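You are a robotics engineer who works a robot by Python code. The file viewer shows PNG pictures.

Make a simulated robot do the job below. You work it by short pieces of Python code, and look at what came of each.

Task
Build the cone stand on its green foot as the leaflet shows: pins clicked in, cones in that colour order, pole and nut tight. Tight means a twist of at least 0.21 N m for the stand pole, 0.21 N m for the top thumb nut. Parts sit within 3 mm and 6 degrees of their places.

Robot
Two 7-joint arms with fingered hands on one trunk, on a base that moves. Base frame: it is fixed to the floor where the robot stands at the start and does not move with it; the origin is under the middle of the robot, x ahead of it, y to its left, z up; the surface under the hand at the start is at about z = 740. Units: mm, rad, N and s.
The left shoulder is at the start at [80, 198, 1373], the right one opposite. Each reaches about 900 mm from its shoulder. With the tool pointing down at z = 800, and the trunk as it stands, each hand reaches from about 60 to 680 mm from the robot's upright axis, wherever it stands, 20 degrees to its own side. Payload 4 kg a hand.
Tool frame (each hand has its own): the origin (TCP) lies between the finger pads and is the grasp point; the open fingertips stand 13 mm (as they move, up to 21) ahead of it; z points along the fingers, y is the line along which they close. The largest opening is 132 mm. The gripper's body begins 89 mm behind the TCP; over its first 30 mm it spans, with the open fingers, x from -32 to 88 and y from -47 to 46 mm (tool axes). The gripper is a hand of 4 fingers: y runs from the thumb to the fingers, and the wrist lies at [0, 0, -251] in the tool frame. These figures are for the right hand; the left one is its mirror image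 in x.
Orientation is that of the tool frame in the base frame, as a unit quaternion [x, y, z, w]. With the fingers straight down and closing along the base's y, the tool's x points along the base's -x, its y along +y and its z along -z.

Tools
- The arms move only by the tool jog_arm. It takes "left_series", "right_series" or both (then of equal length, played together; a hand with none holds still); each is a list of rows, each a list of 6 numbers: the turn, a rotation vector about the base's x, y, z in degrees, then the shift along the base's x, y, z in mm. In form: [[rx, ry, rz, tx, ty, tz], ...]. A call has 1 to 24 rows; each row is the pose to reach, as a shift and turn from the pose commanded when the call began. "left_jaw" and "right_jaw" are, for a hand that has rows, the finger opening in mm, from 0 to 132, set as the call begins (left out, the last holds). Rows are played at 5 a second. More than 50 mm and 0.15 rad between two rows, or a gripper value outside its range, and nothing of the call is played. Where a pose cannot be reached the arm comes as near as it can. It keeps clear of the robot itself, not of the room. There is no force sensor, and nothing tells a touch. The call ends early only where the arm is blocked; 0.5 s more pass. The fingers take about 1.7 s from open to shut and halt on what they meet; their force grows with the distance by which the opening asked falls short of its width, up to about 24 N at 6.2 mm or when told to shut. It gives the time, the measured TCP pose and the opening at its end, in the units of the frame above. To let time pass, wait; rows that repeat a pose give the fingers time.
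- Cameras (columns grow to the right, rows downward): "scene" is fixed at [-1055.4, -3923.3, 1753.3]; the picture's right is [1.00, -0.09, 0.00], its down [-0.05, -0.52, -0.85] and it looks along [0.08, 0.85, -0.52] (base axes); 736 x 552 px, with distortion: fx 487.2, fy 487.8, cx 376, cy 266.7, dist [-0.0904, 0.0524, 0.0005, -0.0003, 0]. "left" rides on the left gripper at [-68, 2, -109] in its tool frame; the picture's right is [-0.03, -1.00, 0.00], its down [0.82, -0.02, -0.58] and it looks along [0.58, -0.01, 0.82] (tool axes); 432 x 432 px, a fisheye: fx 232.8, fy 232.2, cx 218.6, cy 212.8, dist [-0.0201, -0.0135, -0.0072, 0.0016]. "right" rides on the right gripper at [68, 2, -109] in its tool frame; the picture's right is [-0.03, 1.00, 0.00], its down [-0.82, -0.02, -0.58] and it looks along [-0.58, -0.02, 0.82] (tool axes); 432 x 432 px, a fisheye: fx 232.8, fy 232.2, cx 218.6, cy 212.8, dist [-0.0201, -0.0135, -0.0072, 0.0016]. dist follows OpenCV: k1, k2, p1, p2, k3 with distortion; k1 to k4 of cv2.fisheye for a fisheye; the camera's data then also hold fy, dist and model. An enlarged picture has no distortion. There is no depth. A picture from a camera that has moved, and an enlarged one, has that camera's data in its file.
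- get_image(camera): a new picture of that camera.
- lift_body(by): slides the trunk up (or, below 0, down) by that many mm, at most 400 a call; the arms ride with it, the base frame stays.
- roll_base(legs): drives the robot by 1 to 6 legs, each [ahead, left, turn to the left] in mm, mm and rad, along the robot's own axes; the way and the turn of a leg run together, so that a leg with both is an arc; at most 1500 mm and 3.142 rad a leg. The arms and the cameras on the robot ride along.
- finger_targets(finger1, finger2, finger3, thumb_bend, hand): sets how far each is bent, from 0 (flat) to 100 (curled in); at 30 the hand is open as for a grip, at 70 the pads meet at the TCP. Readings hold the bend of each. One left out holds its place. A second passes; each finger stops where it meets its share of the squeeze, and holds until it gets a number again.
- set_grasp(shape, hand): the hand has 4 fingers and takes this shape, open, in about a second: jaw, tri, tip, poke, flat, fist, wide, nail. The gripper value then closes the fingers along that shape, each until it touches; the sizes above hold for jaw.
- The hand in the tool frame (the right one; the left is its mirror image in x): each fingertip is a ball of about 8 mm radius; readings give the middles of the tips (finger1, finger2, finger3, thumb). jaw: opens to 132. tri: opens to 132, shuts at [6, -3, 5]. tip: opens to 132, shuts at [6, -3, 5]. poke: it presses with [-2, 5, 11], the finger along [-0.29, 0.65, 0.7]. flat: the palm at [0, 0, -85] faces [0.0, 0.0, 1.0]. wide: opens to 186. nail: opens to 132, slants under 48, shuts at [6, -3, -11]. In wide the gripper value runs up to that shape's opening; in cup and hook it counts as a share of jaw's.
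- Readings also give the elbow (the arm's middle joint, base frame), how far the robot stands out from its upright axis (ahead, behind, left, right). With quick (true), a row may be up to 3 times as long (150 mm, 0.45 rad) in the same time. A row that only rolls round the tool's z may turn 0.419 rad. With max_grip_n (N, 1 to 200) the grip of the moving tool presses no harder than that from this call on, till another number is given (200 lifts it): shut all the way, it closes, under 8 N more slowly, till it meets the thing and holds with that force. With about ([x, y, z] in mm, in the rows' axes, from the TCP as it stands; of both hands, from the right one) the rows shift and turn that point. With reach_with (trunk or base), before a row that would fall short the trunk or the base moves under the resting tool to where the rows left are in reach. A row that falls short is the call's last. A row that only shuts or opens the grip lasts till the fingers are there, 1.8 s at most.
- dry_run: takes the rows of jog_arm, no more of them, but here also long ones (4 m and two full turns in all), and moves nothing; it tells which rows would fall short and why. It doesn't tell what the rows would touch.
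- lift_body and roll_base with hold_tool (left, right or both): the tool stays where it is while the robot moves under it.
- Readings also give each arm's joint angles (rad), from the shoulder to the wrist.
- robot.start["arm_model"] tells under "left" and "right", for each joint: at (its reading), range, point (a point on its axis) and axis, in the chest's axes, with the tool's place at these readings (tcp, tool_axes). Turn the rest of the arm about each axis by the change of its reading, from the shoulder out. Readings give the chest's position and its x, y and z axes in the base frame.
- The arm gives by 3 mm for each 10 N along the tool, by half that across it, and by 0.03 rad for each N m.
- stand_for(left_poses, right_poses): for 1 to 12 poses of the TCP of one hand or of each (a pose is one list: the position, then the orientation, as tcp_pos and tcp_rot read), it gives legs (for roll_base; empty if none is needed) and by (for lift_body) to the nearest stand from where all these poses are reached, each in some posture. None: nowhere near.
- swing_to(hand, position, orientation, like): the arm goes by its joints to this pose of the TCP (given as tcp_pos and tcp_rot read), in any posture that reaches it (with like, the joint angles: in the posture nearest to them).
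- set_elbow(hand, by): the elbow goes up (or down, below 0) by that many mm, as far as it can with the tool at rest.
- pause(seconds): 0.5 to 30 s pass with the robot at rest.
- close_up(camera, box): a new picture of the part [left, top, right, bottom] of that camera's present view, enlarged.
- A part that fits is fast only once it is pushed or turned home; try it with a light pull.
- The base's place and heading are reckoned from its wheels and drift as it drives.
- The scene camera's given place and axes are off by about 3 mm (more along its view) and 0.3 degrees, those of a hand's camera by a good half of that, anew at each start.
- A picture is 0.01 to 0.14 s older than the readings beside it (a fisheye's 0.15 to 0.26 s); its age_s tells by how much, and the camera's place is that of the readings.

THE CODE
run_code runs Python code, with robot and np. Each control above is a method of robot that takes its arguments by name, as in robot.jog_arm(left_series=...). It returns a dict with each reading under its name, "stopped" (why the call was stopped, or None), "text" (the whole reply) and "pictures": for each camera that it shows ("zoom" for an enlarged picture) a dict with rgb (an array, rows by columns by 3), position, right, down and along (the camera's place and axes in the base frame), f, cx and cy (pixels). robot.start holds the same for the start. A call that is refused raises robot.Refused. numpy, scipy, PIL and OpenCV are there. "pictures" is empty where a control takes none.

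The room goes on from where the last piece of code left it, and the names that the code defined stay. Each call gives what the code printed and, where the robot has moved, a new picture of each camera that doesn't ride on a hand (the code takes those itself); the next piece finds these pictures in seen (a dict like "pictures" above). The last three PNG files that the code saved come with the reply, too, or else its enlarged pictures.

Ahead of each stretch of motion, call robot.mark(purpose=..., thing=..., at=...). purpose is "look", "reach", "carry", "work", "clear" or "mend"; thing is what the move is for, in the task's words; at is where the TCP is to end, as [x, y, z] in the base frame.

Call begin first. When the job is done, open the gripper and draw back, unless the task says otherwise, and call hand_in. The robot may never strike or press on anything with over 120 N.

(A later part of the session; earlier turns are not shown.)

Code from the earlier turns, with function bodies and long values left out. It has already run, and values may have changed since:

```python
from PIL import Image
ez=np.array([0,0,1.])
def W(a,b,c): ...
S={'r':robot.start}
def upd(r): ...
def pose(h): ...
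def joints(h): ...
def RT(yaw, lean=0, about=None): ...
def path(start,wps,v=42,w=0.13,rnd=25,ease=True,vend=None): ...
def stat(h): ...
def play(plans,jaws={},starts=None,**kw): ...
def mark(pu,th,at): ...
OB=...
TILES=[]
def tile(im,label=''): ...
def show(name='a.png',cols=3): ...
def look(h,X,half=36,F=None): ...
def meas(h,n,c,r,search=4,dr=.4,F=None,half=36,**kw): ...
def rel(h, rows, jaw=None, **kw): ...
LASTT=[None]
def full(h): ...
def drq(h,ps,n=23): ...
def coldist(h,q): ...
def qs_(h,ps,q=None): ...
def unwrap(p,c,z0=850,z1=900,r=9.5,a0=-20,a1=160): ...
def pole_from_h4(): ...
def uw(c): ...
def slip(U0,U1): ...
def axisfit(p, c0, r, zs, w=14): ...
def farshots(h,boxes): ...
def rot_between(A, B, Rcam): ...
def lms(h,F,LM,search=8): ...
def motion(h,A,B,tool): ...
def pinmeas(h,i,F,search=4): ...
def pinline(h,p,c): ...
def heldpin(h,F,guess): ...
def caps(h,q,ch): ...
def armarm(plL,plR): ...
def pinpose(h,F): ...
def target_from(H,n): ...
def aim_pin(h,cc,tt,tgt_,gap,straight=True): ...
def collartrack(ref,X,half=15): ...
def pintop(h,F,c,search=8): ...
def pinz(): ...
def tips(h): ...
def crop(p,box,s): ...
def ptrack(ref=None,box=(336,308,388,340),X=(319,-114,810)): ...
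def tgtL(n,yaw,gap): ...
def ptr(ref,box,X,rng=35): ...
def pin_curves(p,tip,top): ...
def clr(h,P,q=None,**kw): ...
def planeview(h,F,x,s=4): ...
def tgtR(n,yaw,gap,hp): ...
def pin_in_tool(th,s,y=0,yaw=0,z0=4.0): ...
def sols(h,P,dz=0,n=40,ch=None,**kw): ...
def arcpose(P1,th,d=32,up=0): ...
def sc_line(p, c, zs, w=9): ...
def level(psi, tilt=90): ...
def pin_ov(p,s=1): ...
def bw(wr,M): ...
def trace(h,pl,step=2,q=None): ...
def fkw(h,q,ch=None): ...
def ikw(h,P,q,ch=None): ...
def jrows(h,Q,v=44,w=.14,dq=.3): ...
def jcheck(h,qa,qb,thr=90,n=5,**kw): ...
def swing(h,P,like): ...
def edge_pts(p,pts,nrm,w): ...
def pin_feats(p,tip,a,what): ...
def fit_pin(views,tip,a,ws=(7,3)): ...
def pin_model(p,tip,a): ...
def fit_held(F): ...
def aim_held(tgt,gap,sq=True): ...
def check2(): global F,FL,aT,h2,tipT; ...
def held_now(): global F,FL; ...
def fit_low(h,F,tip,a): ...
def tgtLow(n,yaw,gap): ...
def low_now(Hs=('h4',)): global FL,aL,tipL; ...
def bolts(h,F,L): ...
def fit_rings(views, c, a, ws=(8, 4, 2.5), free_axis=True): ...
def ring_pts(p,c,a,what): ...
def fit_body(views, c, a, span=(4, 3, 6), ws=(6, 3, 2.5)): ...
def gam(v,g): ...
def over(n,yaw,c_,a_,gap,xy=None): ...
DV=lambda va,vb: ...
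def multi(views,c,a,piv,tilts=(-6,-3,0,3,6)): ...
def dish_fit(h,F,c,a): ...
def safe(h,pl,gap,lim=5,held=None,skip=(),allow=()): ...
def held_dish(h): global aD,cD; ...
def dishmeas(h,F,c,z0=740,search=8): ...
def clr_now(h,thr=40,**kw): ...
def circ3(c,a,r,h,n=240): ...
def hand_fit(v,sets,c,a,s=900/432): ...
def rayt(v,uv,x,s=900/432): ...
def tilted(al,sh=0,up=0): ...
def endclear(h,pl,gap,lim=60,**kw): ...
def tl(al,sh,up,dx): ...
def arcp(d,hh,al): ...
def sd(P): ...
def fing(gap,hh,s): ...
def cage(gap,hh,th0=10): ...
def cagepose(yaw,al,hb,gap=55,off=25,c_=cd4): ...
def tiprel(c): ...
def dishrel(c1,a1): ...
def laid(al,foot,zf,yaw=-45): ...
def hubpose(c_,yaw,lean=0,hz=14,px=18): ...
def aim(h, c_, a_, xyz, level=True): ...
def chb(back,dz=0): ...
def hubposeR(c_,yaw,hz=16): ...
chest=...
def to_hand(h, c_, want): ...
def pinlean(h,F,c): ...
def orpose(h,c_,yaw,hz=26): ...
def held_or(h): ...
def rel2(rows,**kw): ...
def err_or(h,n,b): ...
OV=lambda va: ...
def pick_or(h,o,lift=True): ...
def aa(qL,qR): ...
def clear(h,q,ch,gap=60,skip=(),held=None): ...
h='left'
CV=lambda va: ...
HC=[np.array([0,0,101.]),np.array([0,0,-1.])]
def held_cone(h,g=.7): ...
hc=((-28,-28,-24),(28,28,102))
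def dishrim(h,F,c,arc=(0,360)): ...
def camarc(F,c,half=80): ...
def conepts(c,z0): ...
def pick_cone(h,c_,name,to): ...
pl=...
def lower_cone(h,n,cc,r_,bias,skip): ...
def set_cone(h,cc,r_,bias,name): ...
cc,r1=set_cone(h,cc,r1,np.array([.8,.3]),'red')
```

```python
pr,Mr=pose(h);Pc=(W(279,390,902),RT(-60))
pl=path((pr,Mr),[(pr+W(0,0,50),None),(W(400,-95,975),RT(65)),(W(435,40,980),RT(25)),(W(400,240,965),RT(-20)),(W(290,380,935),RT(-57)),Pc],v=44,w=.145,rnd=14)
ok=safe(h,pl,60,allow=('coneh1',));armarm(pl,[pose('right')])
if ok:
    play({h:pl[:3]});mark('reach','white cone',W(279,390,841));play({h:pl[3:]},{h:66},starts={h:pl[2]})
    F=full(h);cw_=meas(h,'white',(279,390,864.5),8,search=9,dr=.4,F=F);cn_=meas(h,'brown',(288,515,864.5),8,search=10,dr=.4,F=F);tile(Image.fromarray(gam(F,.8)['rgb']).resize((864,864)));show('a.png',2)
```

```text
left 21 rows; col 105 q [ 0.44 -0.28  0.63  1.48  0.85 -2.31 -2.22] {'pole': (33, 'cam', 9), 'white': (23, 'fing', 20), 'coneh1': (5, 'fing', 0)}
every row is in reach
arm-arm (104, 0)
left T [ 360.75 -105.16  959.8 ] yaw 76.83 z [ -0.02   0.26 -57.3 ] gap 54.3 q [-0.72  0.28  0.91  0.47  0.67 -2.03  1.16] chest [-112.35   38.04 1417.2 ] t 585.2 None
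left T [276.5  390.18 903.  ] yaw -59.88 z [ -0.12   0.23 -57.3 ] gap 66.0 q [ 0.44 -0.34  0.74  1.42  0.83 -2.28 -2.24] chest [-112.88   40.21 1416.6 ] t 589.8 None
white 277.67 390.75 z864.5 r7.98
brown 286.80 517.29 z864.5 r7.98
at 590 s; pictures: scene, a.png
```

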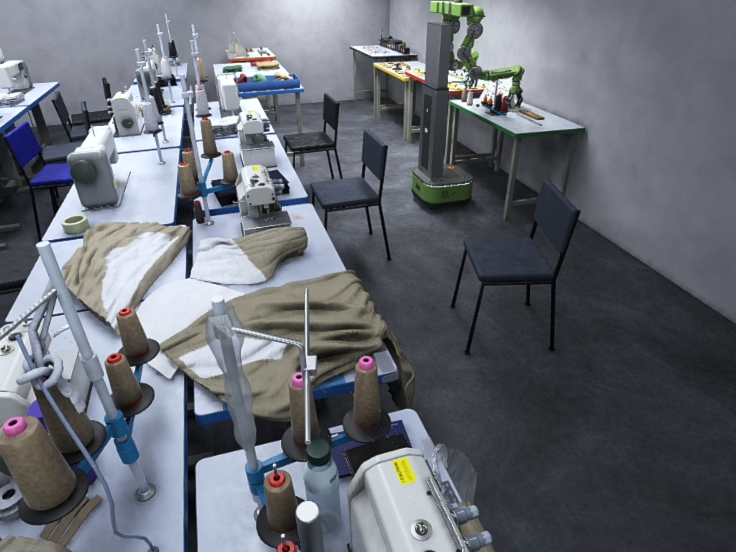

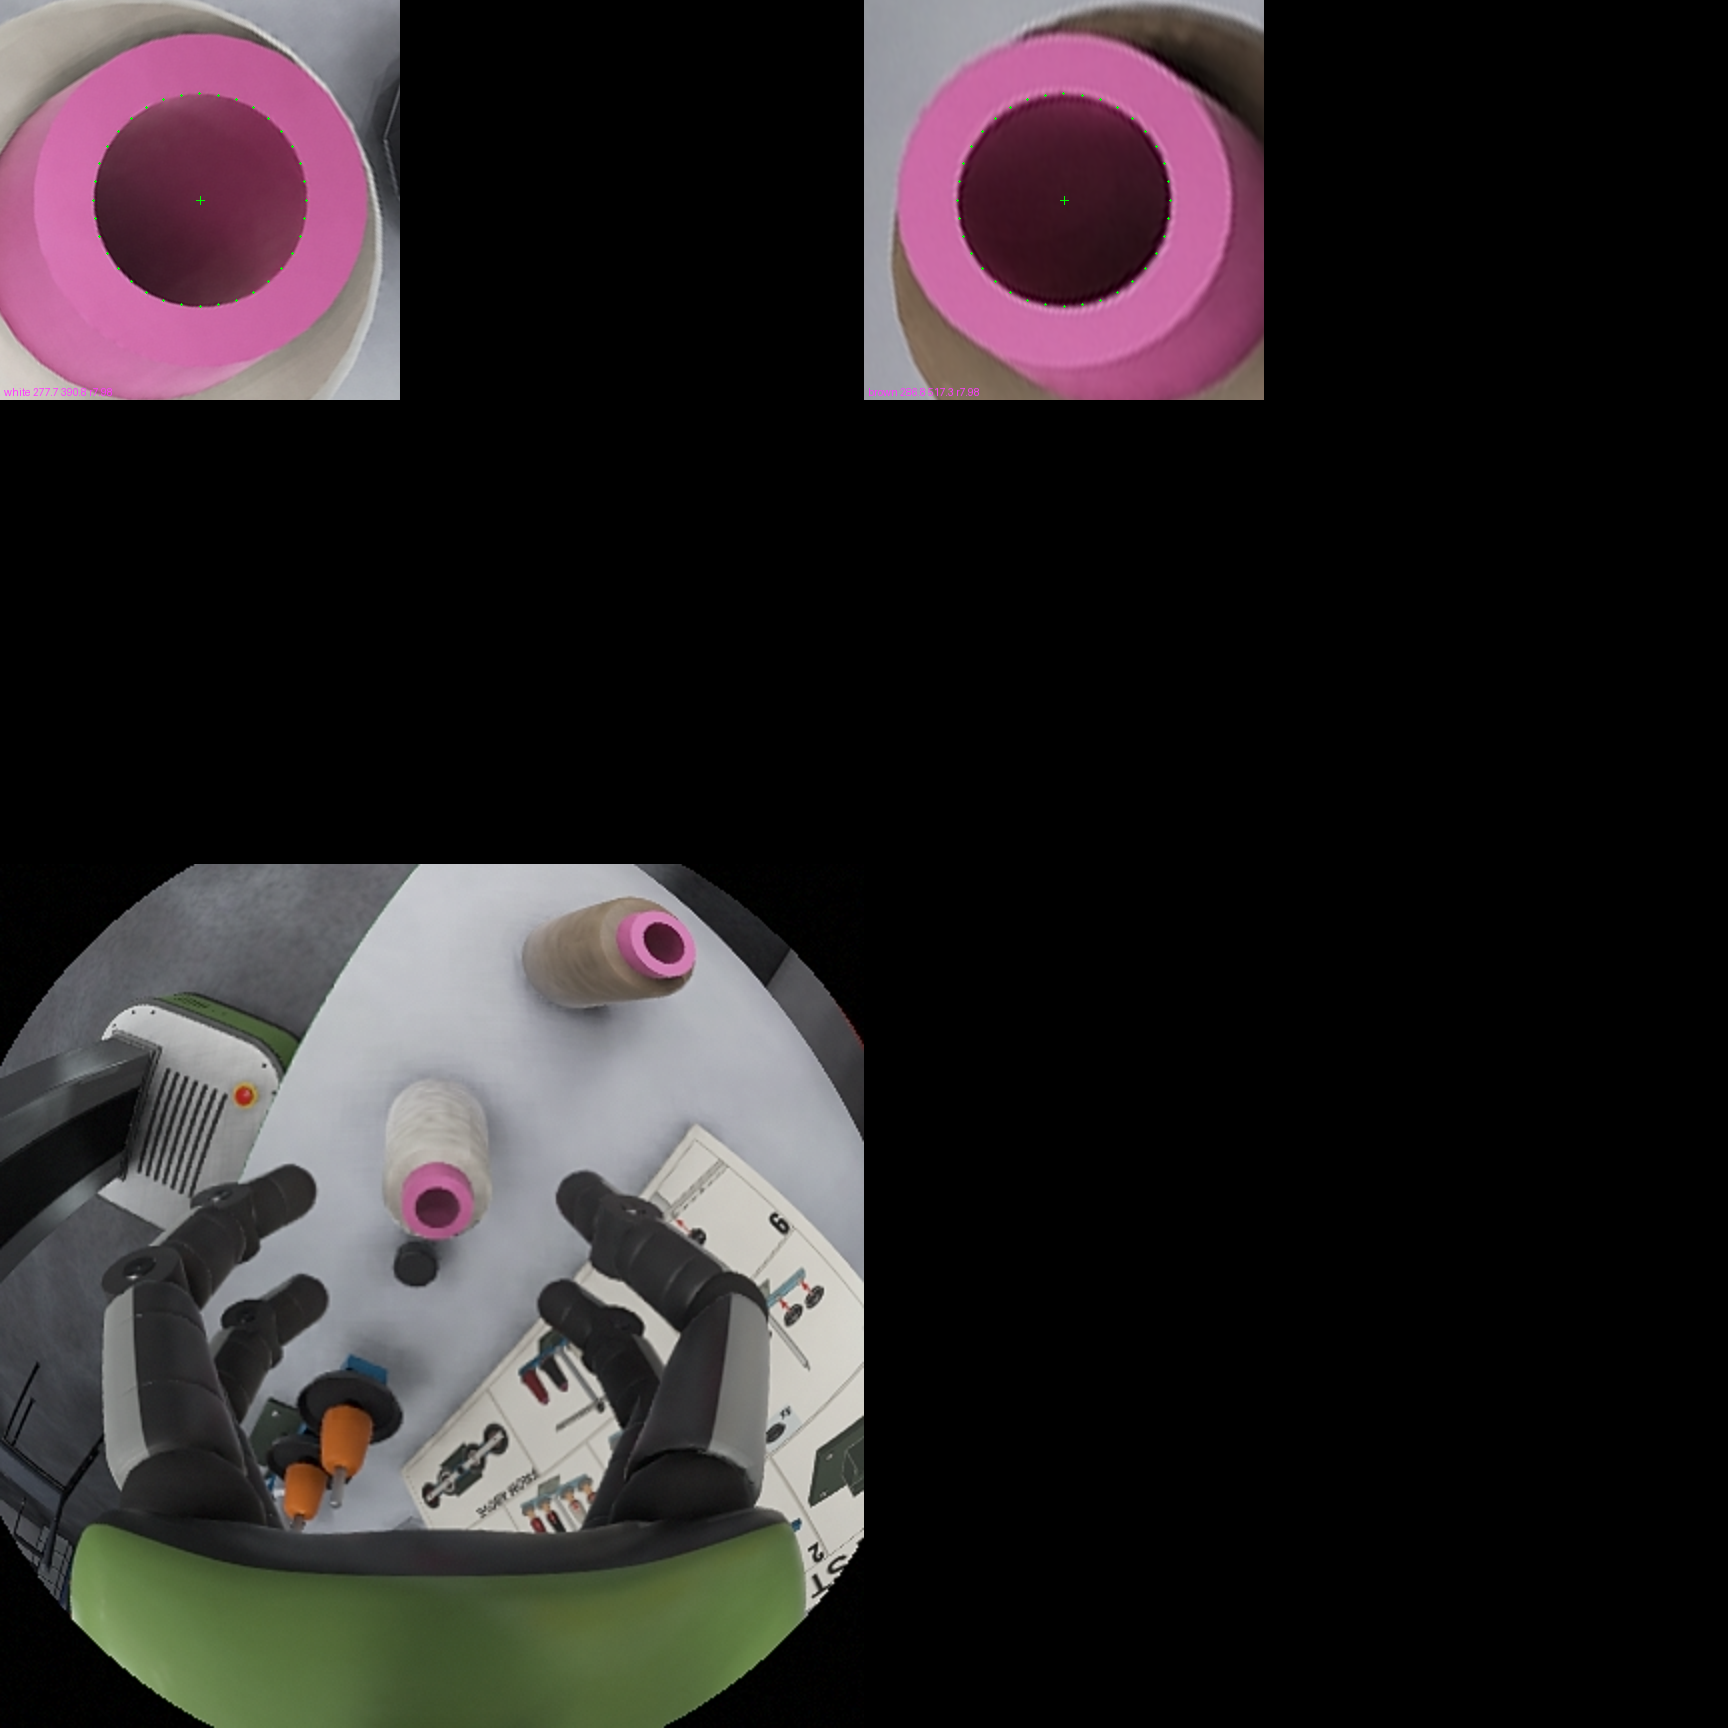

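```python
if pick_cone(h,cw_,'white',W(320,107,898)):
    Pe=over('h4',-62,*HC,14,xy=(320.5,107));pr,Mr=pose(h)
    pl=path((pr,Mr),[(W(295,360,985),None),(W(322,230,1006),Pe[1]),(Pe[0]+W(0,10,8),Pe[1]),Pe],v=42,rnd=14)
    if safe(h,pl,26,held=hc) and abs(HC[0][0])<3 and abs(HC[0][1])<3:
        play({h:pl});F,cc=held_cone(h);r4=dishrim(h,F,(320.5,107),camarc(F,(320.5,107)));tile(look('scene',W(319,80,920),16));print(r4[:2]-cc[:2])
show('a.png',2)
```

```text
left 5 rows; col 101 q [ 0.44 -0.26  0.56  1.35  0.67 -2.02 -2.39] {}
every row is in reach
left T [277.55 388.91 839.5 ] yaw -59.88 z [ -0.18   0.14 -57.3 ] gap 66.0 q [ 0.44 -0.27  0.57  1.35  0.67 -2.03 -2.39] chest [-112.98   40.23 1416.6 ] t 591.6 None
fit rms 0.2521943325819261 sd [0.11 0.11 0.04 0.07 0.1 ]
left cone [276.83 390.9  739.92] lean [ 0.42 -0.07] in hand [ -0.83   0.34 100.74] [-0. -0. -1.]
left T [277.45 388.94 839.5 ] yaw -59.88 z [ -0.12   0.23 -57.3 ] gap 26.0 q [ 0.44 -0.27  0.57  1.35  0.67 -2.02 -2.39] chest [-112.86   40.31 1416.6 ] t 593.5 None
left tips [[-18.2, 19.1, 4.0], [18.2, 16.7, 4.0], [17.8, -18.1, 4.5], [-19.9, -18.5, 3.4]]
left T [277.46 388.11 869.1 ] yaw -59.88 z [ -0.12   0.23 -57.3 ] gap 25.1 q [ 0.44 -0.3   0.64  1.39  0.73 -2.13 -2.33] chest [-113.     40.14 1416.6 ] t 594.5 None
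fit rms 0.230121035706165 sd [0.1  0.1  0.04 0.06 0.09]
left cone [275.65 390.76 768.98] lean [ 0.69 -0.07] in hand [-0.73  0.73 99.58] [ 0.   -0.01 -1.  ]
left 11 rows; col 85 q [-0.36 -0.39  1.17  1.16  0.99 -2.51 -1.3 ] {'pole': (20, 'fing', 10), 'pin5s': (22, 'held', 7), 'pin4s': (12, 'held', 10)}
every row is in reach
left T [323.51 107.03 992.6 ] yaw -61.88 z [  0.37   0.29 -57.3 ] gap 25.1 q [-0.36 -0.41  1.22  1.11  0.96 -2.48 -1.33] chest [-112.29   39.67 1415.8 ] t 598.4 None
fit rms 0.23734403258186546 sd [0.09 0.12 0.04 0.06 0.1 ]
left cone [323.37 109.49 892.57] lean [ 0.23 -0.01] in hand [-0.74  1.07 99.5 ] [ 0.   -0.01 -1.  ]
rim 321.60 108.26 z803.1 r38.70
[-1.78 -1.23]
at 599 s; pictures: scene, a.png
```

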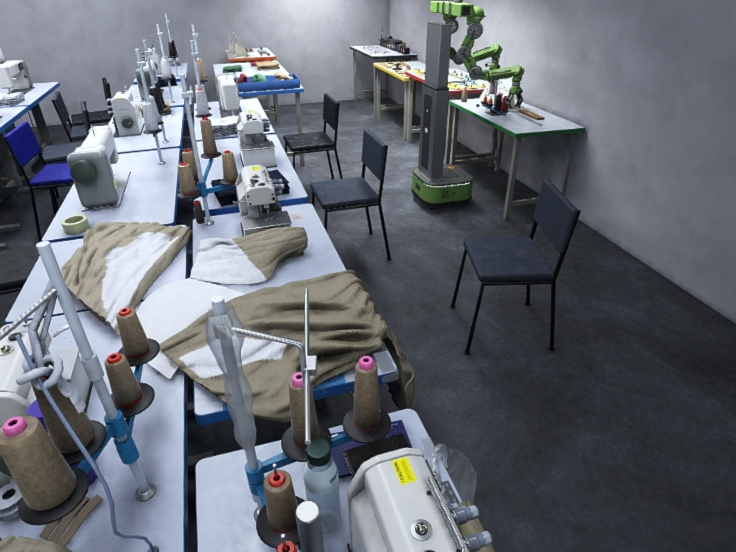

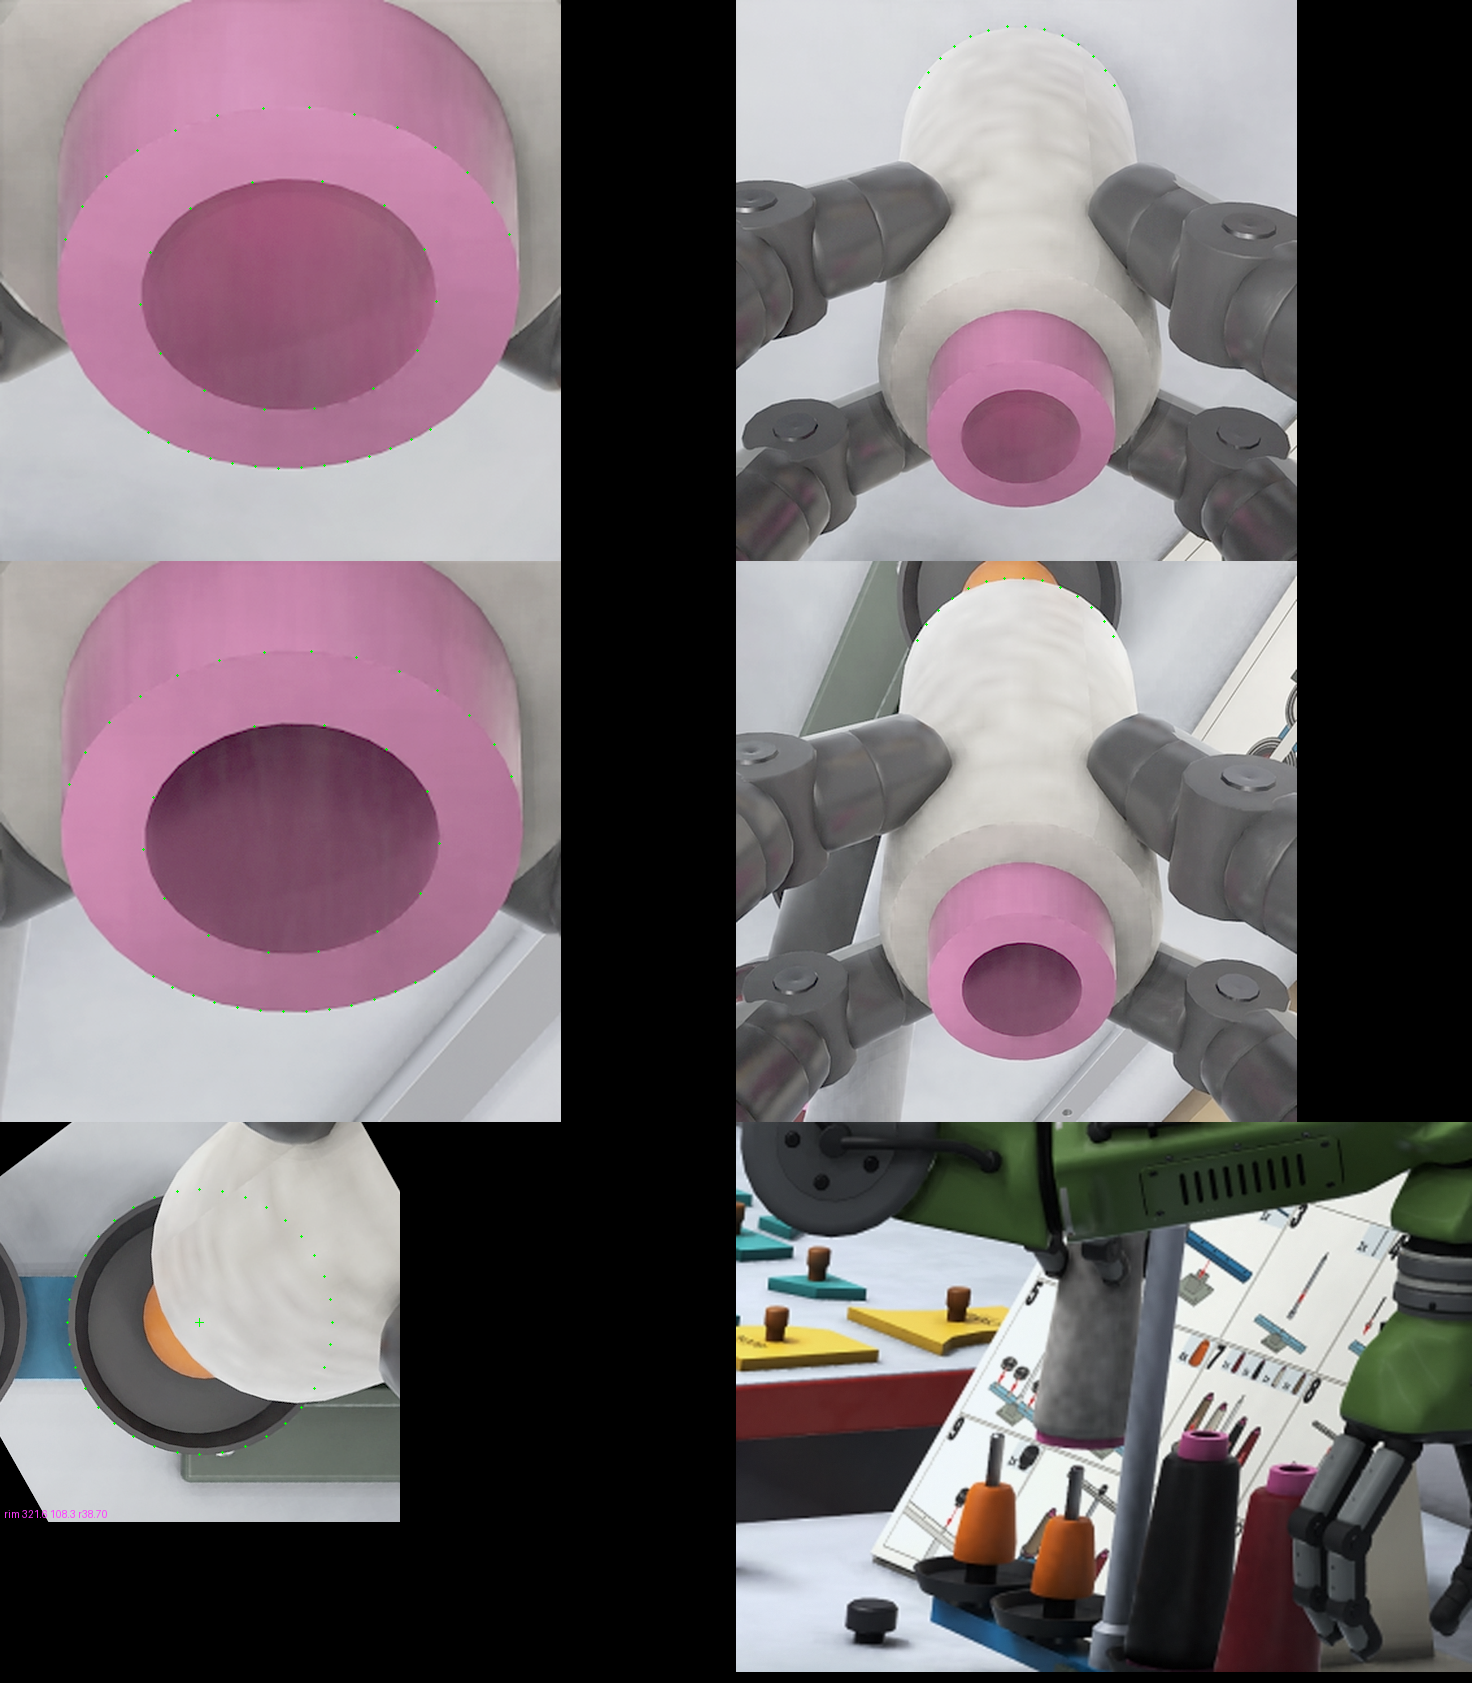

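```python
res=lower_cone(h,'h4',cc,r4,np.array([.2,0]),('pin4s','orh4'))
if res and np.hypot(*(res[0][:2]-res[1][:2]))<3 and 799<res[0][2]<805:
    TILES.clear();cc,r4=set_cone(h,*res,np.array([.2,0]),'white');OB['coneh4']=conepts((319,107),796.5)
tile(look('scene',W(319,80,870),14));show('a.png',2)
```

```text
left 7 rows; col 122 q [-0.36 -0.31  0.91  1.14  0.74 -2.15 -1.55] {'pole': (11, 'body', 2)}
every row is in reach
left T [319.68 105.55 904.1 ] yaw -61.88 z [  0.37   0.29 -57.3 ] gap 25.2 q [-0.37 -0.33  0.94  1.14  0.74 -2.15 -1.54] chest [-112.31   39.57 1415.8 ] t 600.8 None
fit rms 0.27887664933311607 sd [0.11 0.09 0.04 0.07 0.09]
left cone [321.01 106.77 804.45] lean [-0.17  0.03] in hand [-0.39  0.24 99.49] [-0.   -0.01 -1.  ]
rim 321.79 107.92 z803.1 r38.78
off [-0.78 -1.16]
left T [319.96 106.3  896.3 ] yaw -61.88 z [  0.53   0.32 -57.3 ] gap 25.1 q [-0.36 -0.32  0.91  1.13  0.72 -2.12 -1.57] chest [-112.41   39.59 1415.8 ] t 602.4 None
left T [319.57 106.39 895.8 ] yaw -61.88 z [  0.37   0.29 -57.3 ] gap 53.3 q [-0.37 -0.32  0.91  1.13  0.72 -2.12 -1.57] chest [-112.51   39.61 1415.8 ] t 603.7 None
fit rms 0.26792172691797567 sd [0.1  0.1  0.04 0.06 0.09]
left cone [320.54 108.36 796.69] lean [0.02 0.03] in hand [-0.59  0.25 98.88] [-0.   -0.01 -1.  ]
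rim 321.01 107.50 z803.1 r38.89
off [-0.47  0.86]
at 604 s; pictures: scene, a.png
```

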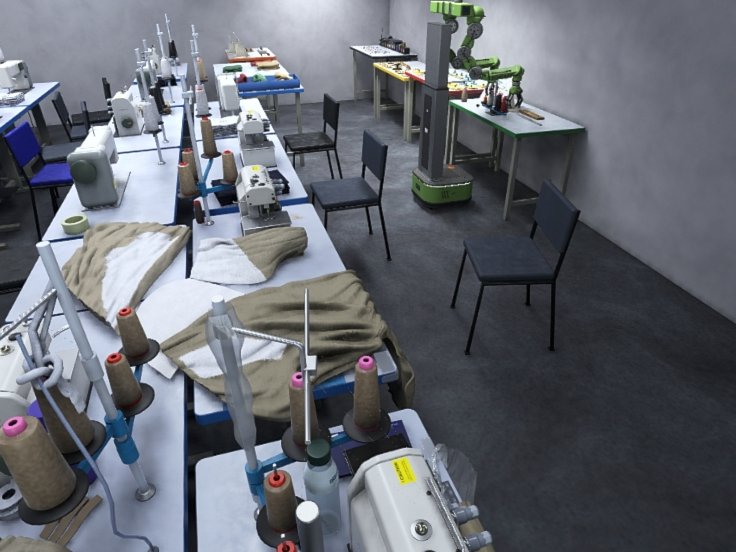

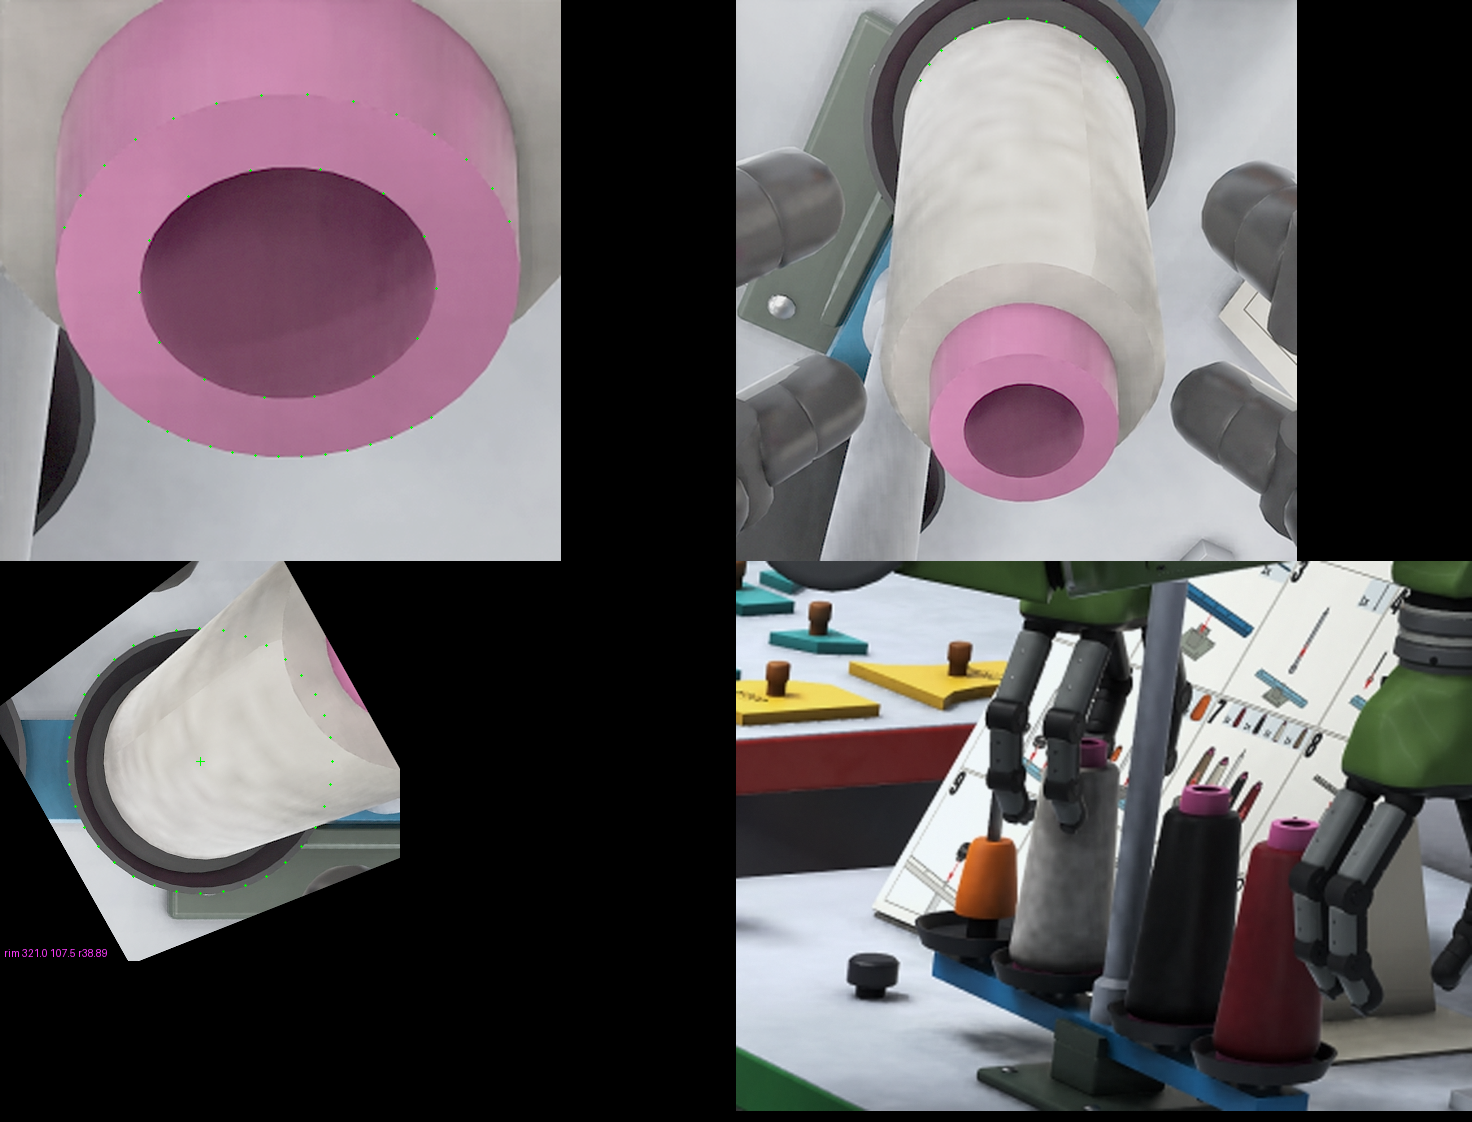

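```python
pr,Mr=pose(h);Pc=(W(cn_[0],cn_[1],895),RT(-52))
pl=path((pr,Mr),[(pr+W(0,2,50),None),(W(325,200,955),None),(W(310,400,940),RT(-55)),(Pc[0]+W(2,-10,22),Pc[1]),Pc],v=44,rnd=12)
if safe(h,pl,60,allow=('coneh4',)):
    play({h:pl[:2]});mark('reach','brown cone',W(cn_[0],cn_[1],841));play({h:pl[2:]},{h:66},starts={h:pl[1]})
    F=full(h);cn_=meas(h,'brown',cn_,8,search=6,dr=.4,F=F);TILES.clear()
    if pick_cone(h,cn_,'brown',W(320,197,898)):
        TILES.clear();Pe=over('h5',-72,*HC,14,xy=(321.5,197.5));pr,Mr=pose(h)
        pl=path((pr,Mr),[(W(310,420,960),None),(W(325,260,1004),Pe[1]),(Pe[0]+W(0,8,6),Pe[1]),Pe],v=42,rnd=14)
        if safe(h,pl,26,held=hc) and abs(HC[0][0])<3 and abs(HC[0][1])<3:
            play({h:pl});F,cc=held_cone(h);r5=dishrim(h,F,(321.5,197.5),camarc(F,(321.5,197.5)));tile(look('scene',W(319,120,920),16));print(r5[:2]-cc[:2])
show('a.png',2)
```

```text
left 13 rows; col 92 q [ 0.71 -0.05  0.68  1.09  0.74 -2.14 -2.45] {'pole': (12, 'box', 0), 'brown': (17, 'fing', 12), 'coneh4': (9, 'fing', 0)}
every row is in reach
left T [321.88 123.3  945.5 ] yaw -61.88 z [  0.64   0.09 -57.3 ] gap 53.8 q [-0.32 -0.39  1.07  1.16  0.84 -2.31 -1.49] chest [-113.44   39.11 1415.2 ] t 605.1 None
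left T [286.46 517.45 893.9 ] yaw -52.47 z [ -0.03  -0.25 -57.3 ] gap 65.4 q [ 0.71 -0.07  0.72  1.08  0.75 -2.14 -2.46] chest [-111.87   40.6  1413.7 ] t 608.3 None
brown 286.40 517.06 z864.5 r8.00
left 4 rows; col 145 q [ 0.71 -0.    0.57  1.02  0.63 -1.94 -2.57] {}
every row is in reach
left T [287.1  516.69 840.5 ] yaw -52.47 z [ -0.03  -0.25 -57.3 ] gap 65.4 q [ 0.71 -0.    0.57  1.02  0.63 -1.94 -2.57] chest [-111.78   40.57 1413.8 ] t 610.0 None
fit rms 0.2344507342590017 sd [0.08 0.11 0.04 0.05 0.09]
left cone [285.39 516.13 740.05] lean [0.45 0.1 ] in hand [  0.67   1.86 100.63] [ 0.01 -0.01 -1.  ]
left T [286.98 516.61 840.4 ] yaw -52.47 z [ -0.03  -0.25 -57.3 ] gap 26.6 q [ 0.71 -0.01  0.57  1.02  0.63 -1.94 -2.57] chest [-111.78   40.57 1413.7 ] t 612.0 None
left tips [[-17.8, 17.6, 3.1], [18.1, 21.3, 4.6], [18.8, -21.0, 4.5], [-20.0, -13.8, 2.8]]
left T [286.56 517.02 868.4 ] yaw -52.47 z [  0.03  -0.16 -57.3 ] gap 26.3 q [ 0.71 -0.04  0.65  1.05  0.69 -2.04 -2.52] chest [-111.8    40.48 1413.7 ] t 613.1 None
fit rms 0.22836165345451892 sd [0.07 0.11 0.04 0.05 0.09]
left cone [287.22 518.36 769.34] lean [ 0.74 -0.7 ] in hand [ 0.05 -0.28 98.88] [ 0.02 -0.   -1.  ]
left 11 rows; col 86 q [-0.1  -0.5   1.24  1.21  1.02 -2.52 -1.73] {'pin5s': (11, 'held', 10), 'coneh4': (34, 'held', 10)}
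every row is in reach
left T [321.35 198.3  992.8 ] yaw -71.57 z [  0.39  -1.28 -57.28] gap 26.2 q [-0.11 -0.51  1.24  1.21  1.02 -2.52 -1.72] chest [-112.36   40.71 1414.  ] t 616.7 None
fit rms 0.22926890844959164 sd [0.1  0.08 0.04 0.07 0.07]
left cone [322.84 197.79 894.08] lean [-0.37 -0.21] in hand [-0.2  -1.38 98.66] [ 0.02  0.01 -1.  ]
rim 321.79 198.80 z803.1 r38.82
[-1.05  1.01]
at 617 s; pictures: scene, a.png
```

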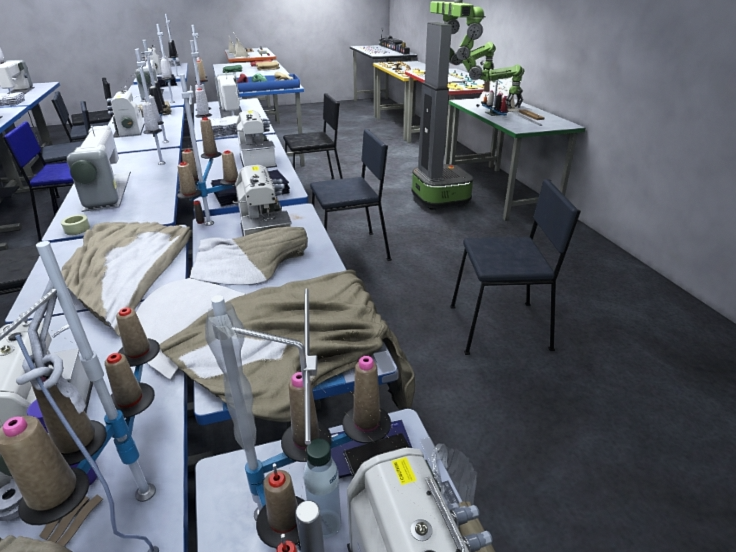

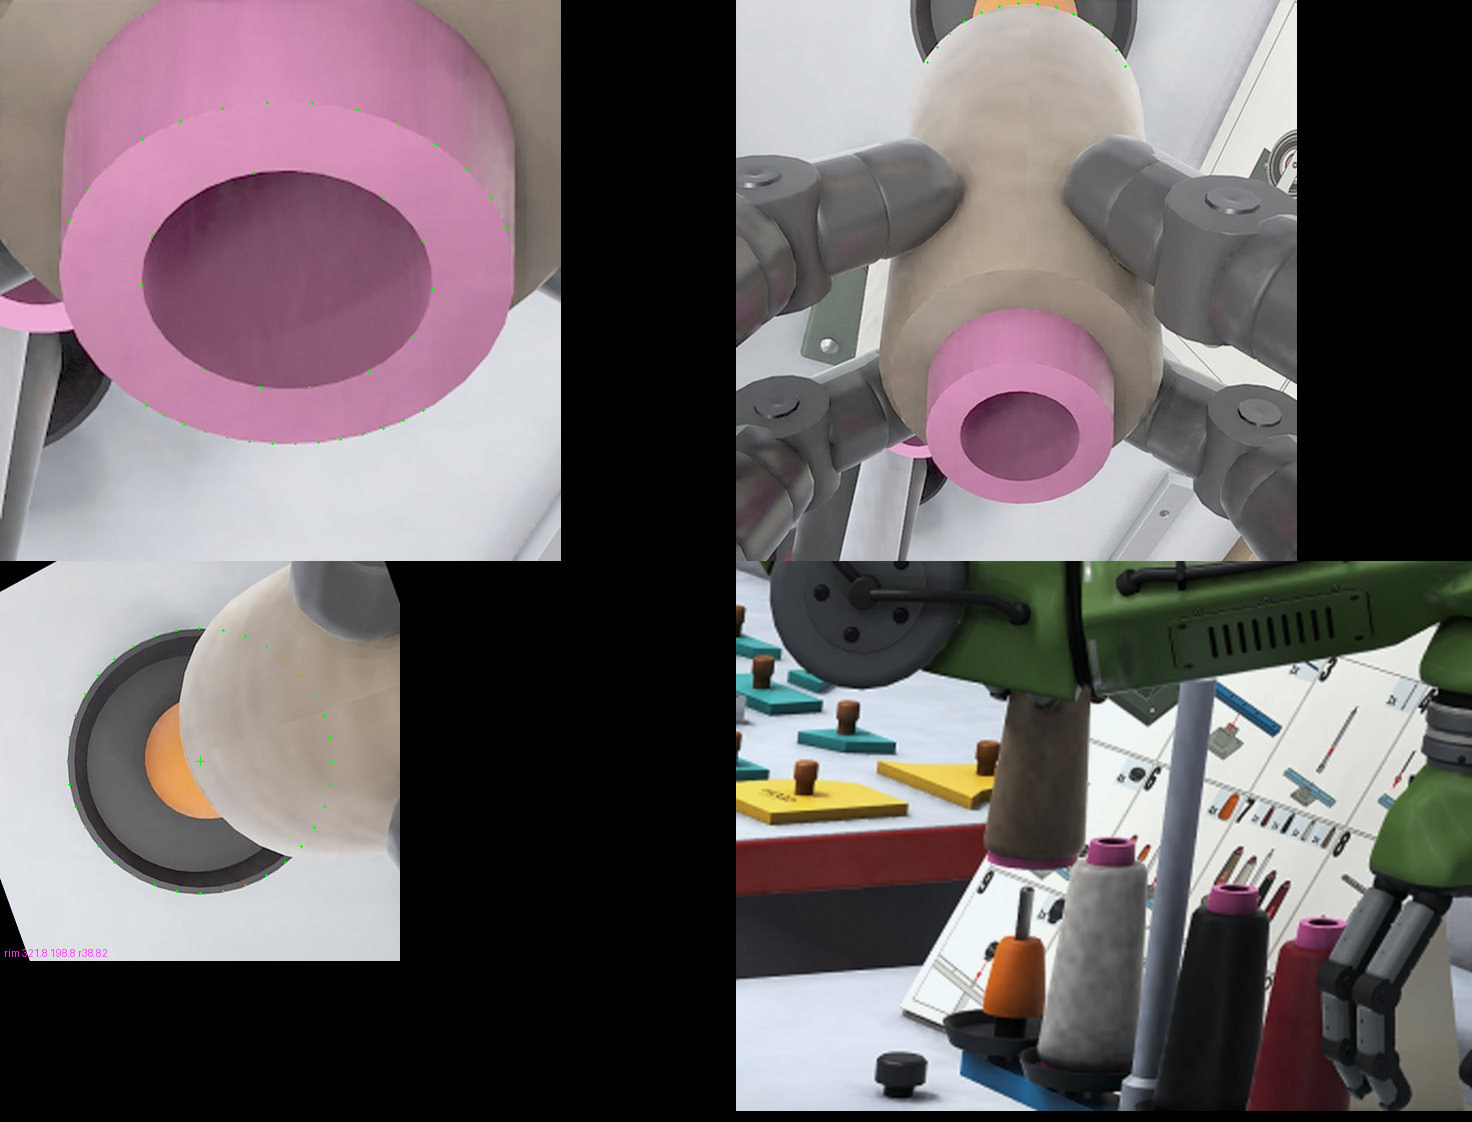

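```python
res=lower_cone(h,'h5',cc,r5,np.array([0,0]),('pin5s','orh5'))
if res and np.hypot(*(res[0][:2]-res[1][:2]))<3 and 799<res[0][2]<805:
    TILES.clear();cc,r5=set_cone(h,*res,np.array([0,0]),'brown');OB['coneh5']=conepts((319,197),796.5)
tile(look('scene',W(319,80,870),14));show('a.png',2)
```

```text
left 7 rows; col 99 q [-0.1  -0.39  0.91  1.25  0.79 -2.18 -1.96] {}
every row is in reach
left T [319.93 201.08 901.7 ] yaw -71.57 z [  0.3   -1.2  -57.29] gap 25.9 q [-0.1  -0.4   0.92  1.24  0.79 -2.18 -1.96] chest [-112.24   40.78 1414.  ] t 618.9 None
fit rms 0.23435907201888062 sd [0.1  0.07 0.04 0.06 0.07]
left cone [322.74 201.23 802.69] lean [-0.66 -0.39] in hand [-0.2  -1.96 98.73] [ 0.02  0.01 -1.  ]
rim 321.43 197.96 z803.1 r38.91
off [1.31 3.28]
at 619 s; pictures: scene, a.png
```

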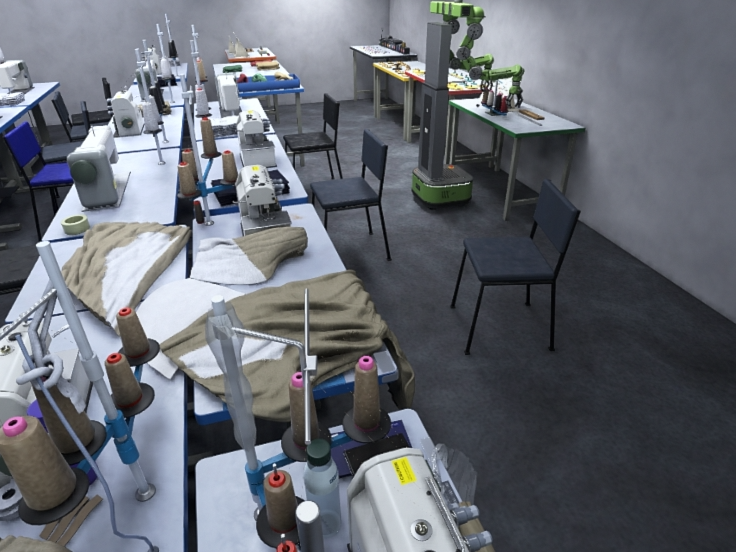

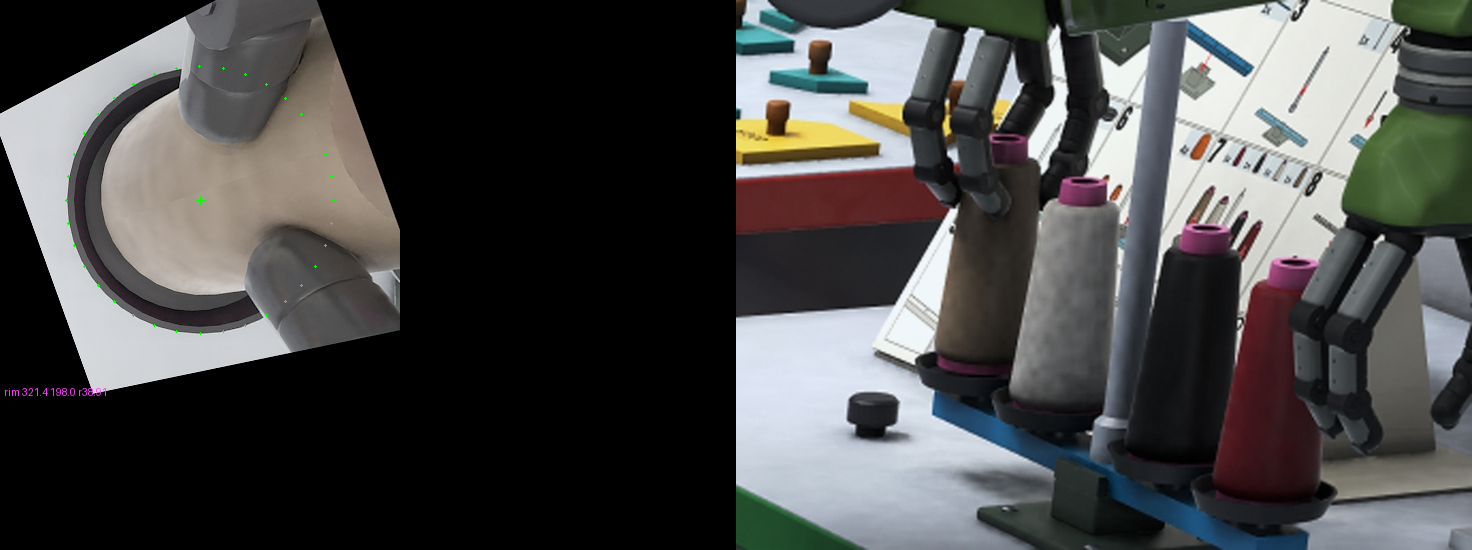

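```python
cc,r5=res;e=r5[:2]-cc[:2];rel(h,[[e[0]*.85,e[1]*.85,-2.5]]);F,cc=held_cone(h);TILES.clear();r5=dishrim(h,F,r5,camarc(F,r5));print(cc[:2]-r5[:2]);TILES.clear()
if np.hypot(*(cc[:2]-r5[:2]))<2.5:
    e=(r5[:2]-cc[:2])*.7;rel(h,[[e[0],e[1],796.2-cc[2]]]);mark('clear','brown cone',pose(h)[0]+ez*55);rel(h,[[0,0,0]],jaw=54,max_grip_n=200)
    F,cc=held_cone(h);r5=dishrim(h,F,r5,camarc(F,r5));print('off',cc[:2]-r5[:2]);OB['coneh5']=conepts((319,197),796.5)
tile(look('scene',W(319,80,870),14));show('a.png',2)
```

```text
left T [320.17 198.98 898.5 ] yaw -71.57 z [  0.39  -1.28 -57.28] gap 25.9 q [-0.11 -0.41  0.92  1.24  0.78 -2.17 -1.96] chest [-112.36   40.71 1414.  ] t 619.9 None
fit rms 0.23616400554669764 sd [0.1  0.08 0.04 0.06 0.07]
left cone [323.06 199.03 799.95] lean [-0.64 -0.3 ] in hand [-0.08 -1.7  98.74] [ 0.02  0.01 -1.  ]
rim 322.90 198.93 z803.1 r38.91
[0.16 0.1 ]
left T [320.49 197.67 896.3 ] yaw -71.57 z [  0.39  -1.28 -57.28] gap 25.9 q [-0.11 -0.4   0.91  1.24  0.77 -2.15 -1.97] chest [-112.36   40.71 1414.  ] t 621.0 None
left T [320.09 196.84 894.9 ] yaw -71.57 z [  0.39  -1.28 -57.28] gap 55.4 q [-0.11 -0.4   0.91  1.24  0.77 -2.15 -1.97] chest [-112.46   40.73 1414.  ] t 622.2 None
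fit rms 0.2257718474364561 sd [0.1  0.08 0.04 0.06 0.07]
left cone [321.4  196.86 796.47] lean [ 0.16 -0.07] in hand [-0.13 -1.25 98.41] [ 0.02 -0.   -1.  ]
rim 321.92 198.05 z803.1 r38.83
off [-0.52 -1.19]
at 623 s; pictures: scene, a.png
```

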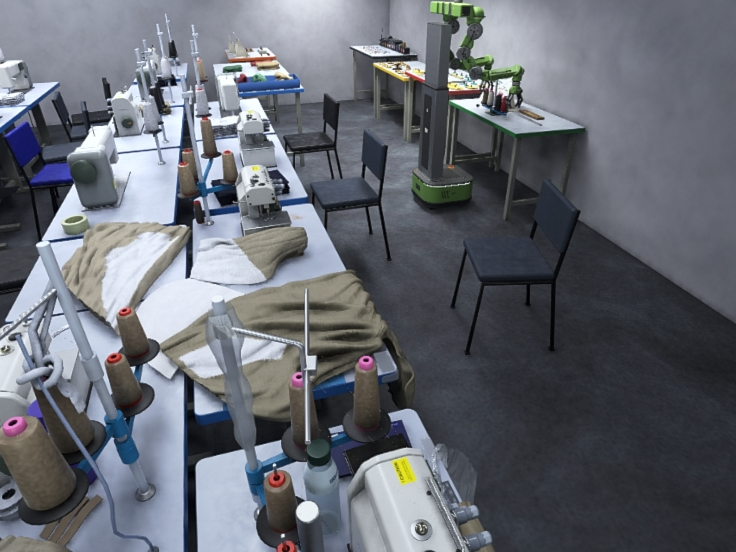

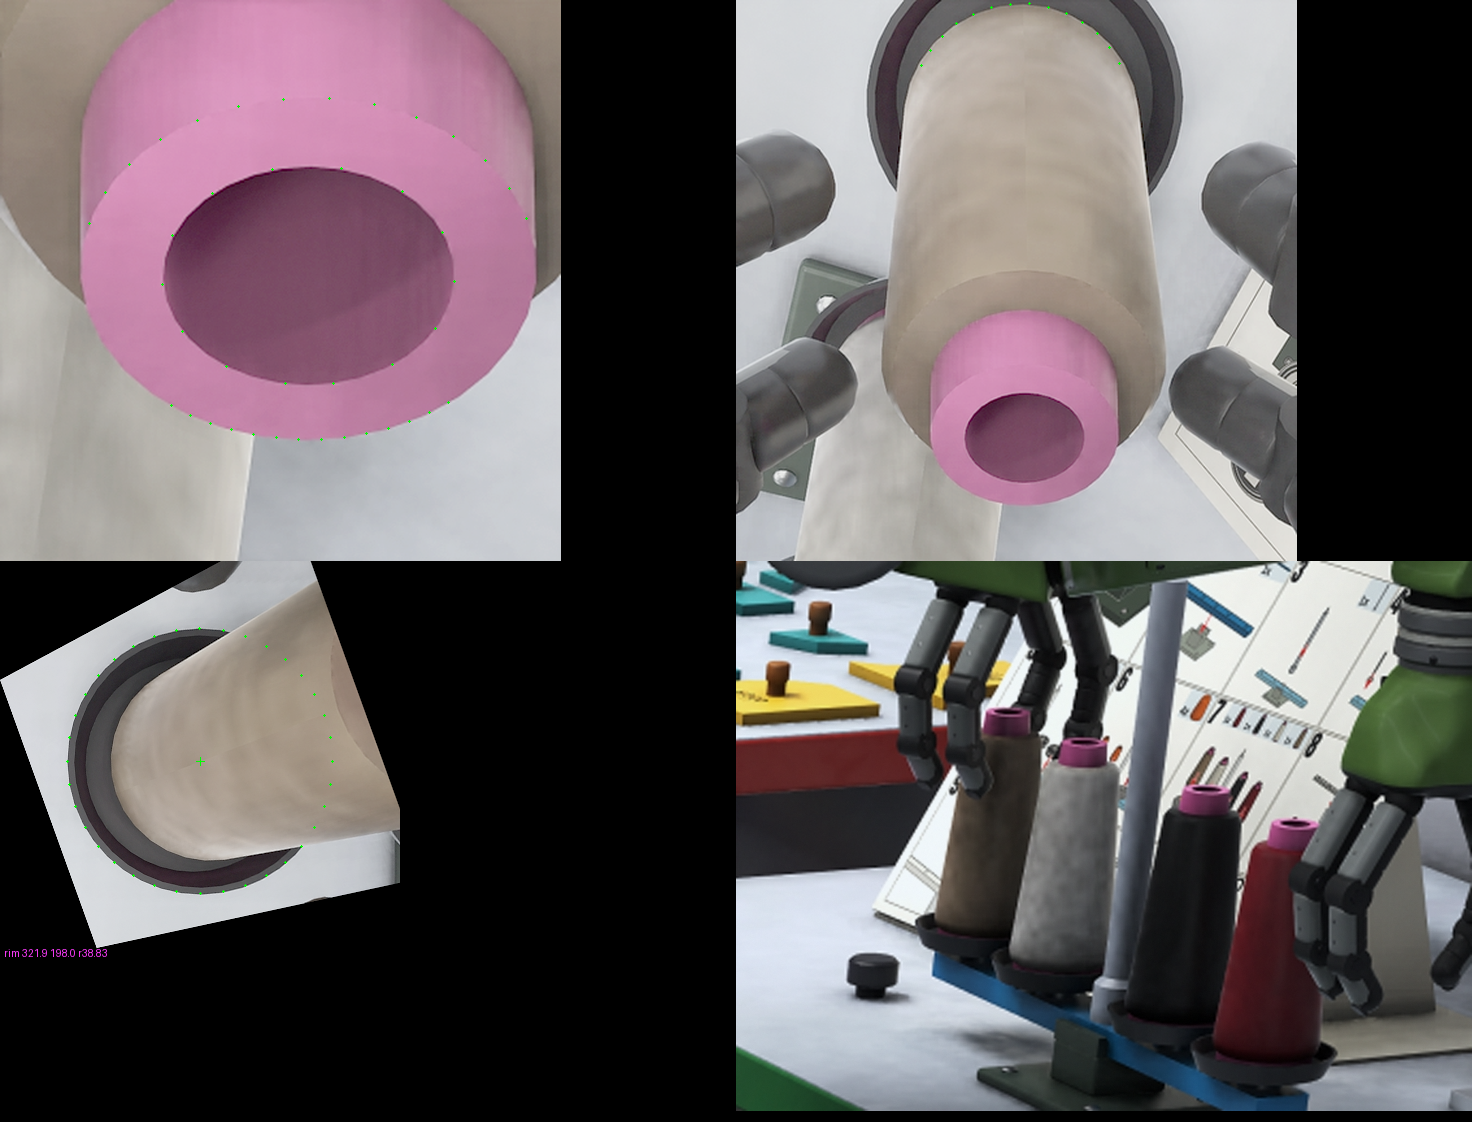

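```python
pr,Mr=pose('left');PL=(W(312,307,870),RT(-72));PR=(W(501,-211,872),RT(-91))
plL=path((pr,Mr),[(pr+W(0,2,50),None),(W(316,290,945),None),(PL[0]+ez*20,PL[1]),PL],v=36,rnd=12)
plR=path(pose('right'),[(W(400,-290,890),None),PR],v=40,rnd=20)
ok=safe('left',plL,54,allow=('coneh5',))&safe('right',plR,50);armarm(plL,plR)
if ok:
    play({'left':plL[:2]});mark('reach','grey bar and thumb nut',W(501,-211,738));play({'left':plL[2:],'right':plR},{'left':34,'right':32},starts={'left':plL[1]},max_grip_n=200)
    print({hh:{n:(round(d),k) for n,(d,k) in clear(hh,joints(hh),(chest()[0]-ez*75,chest()[1]),gap=40).items() if d<50} for hh in ('left','right')})
    upd(robot.lift_body(by=-75));LASTT[0]=S['r']['time'];stat('left');stat('right');tips('right')
    FR=full('right');FL=full('left');g0=meas('right','ghole',(501,-211,751),3.4,search=8,dr=.4,F=FR)
    n0_=meas('left','nut',(312,307,761),14,search=8,dr=1,F=FL,gam=.5)
    tile(Image.fromarray(FR['rgb']).resize((800,800)));tile(Image.fromarray(gam(look('left',W(312,307,755),40,F=FL),.5)['rgb']).resize((800,800)));show('a.png',2)
```

```text
left 8 rows; col 91 q [ 0.19 -0.34  0.77  1.26  0.72 -2.1  -2.31] {'pin5s': (33, 'fing', 0), 'coneh5': (6, 'fing', 0)}
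every row is in reach
right 9 rows; col 95 q [ 0.11  0.54  0.29  0.66  2.58  1.8  -0.65] {}
every row is in reach
arm-arm (239, 0)
left T [319.79 204.5  940.7 ] yaw -71.57 z [  0.46  -1.19 -57.29] gap 55.0 q [-0.09 -0.46  1.05  1.25  0.87 -2.32 -1.88] chest [-112.87   40.72 1414.  ] t 623.5 None
left T [312.32 307.54 870.3 ] yaw -72.34 z [  0.16   0.01 -57.3 ] gap 34.8 q [ 0.19 -0.36  0.8   1.26  0.71 -2.09 -2.32] chest [-110.56   40.5  1414.4 ] t 626.5 None
right T [ 499.28 -212.77  875.2 ] yaw -91.08 z [ -0.09  -0.07 -57.3 ] gap 30.5 q [ 0.11  0.52  0.31  0.69  2.56  1.84 -0.67] chest [-110.56   40.5  1414.4 ] t 626.5 None
{'left': {'dishh5': (40, 'fing'), 'coneh5': (35, 'box')}, 'right': {'rack': (46, 'fing')}}
left T [311.69 307.48 795.1 ] yaw -72.34 z [  0.16   0.17 -57.3 ] gap 34.8 q [ 0.19 -0.34  0.75  1.3   0.72 -2.1  -2.31] chest [-110.4    39.85 1341.2 ] t 627.9 None
right T [ 500.3 -212.8  799.6] yaw -91.08 z [ -0.09  -0.07 -57.3 ] gap 30.5 q [ 0.11  0.53  0.29  0.7   2.56  1.83 -0.66] chest [-110.4    39.85 1341.2 ] t 627.9 None
right tips [[18.0, 24.7, -10.5], [-17.6, 23.9, -11.4], [-17.1, -23.7, -11.0], [19.2, -23.9, -9.7]]
ghole 503.11 -213.96 z751.0 r3.65
nut 313.91 306.31 z761.0 r14.39
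at 628 s; pictures: scene, a.png
```

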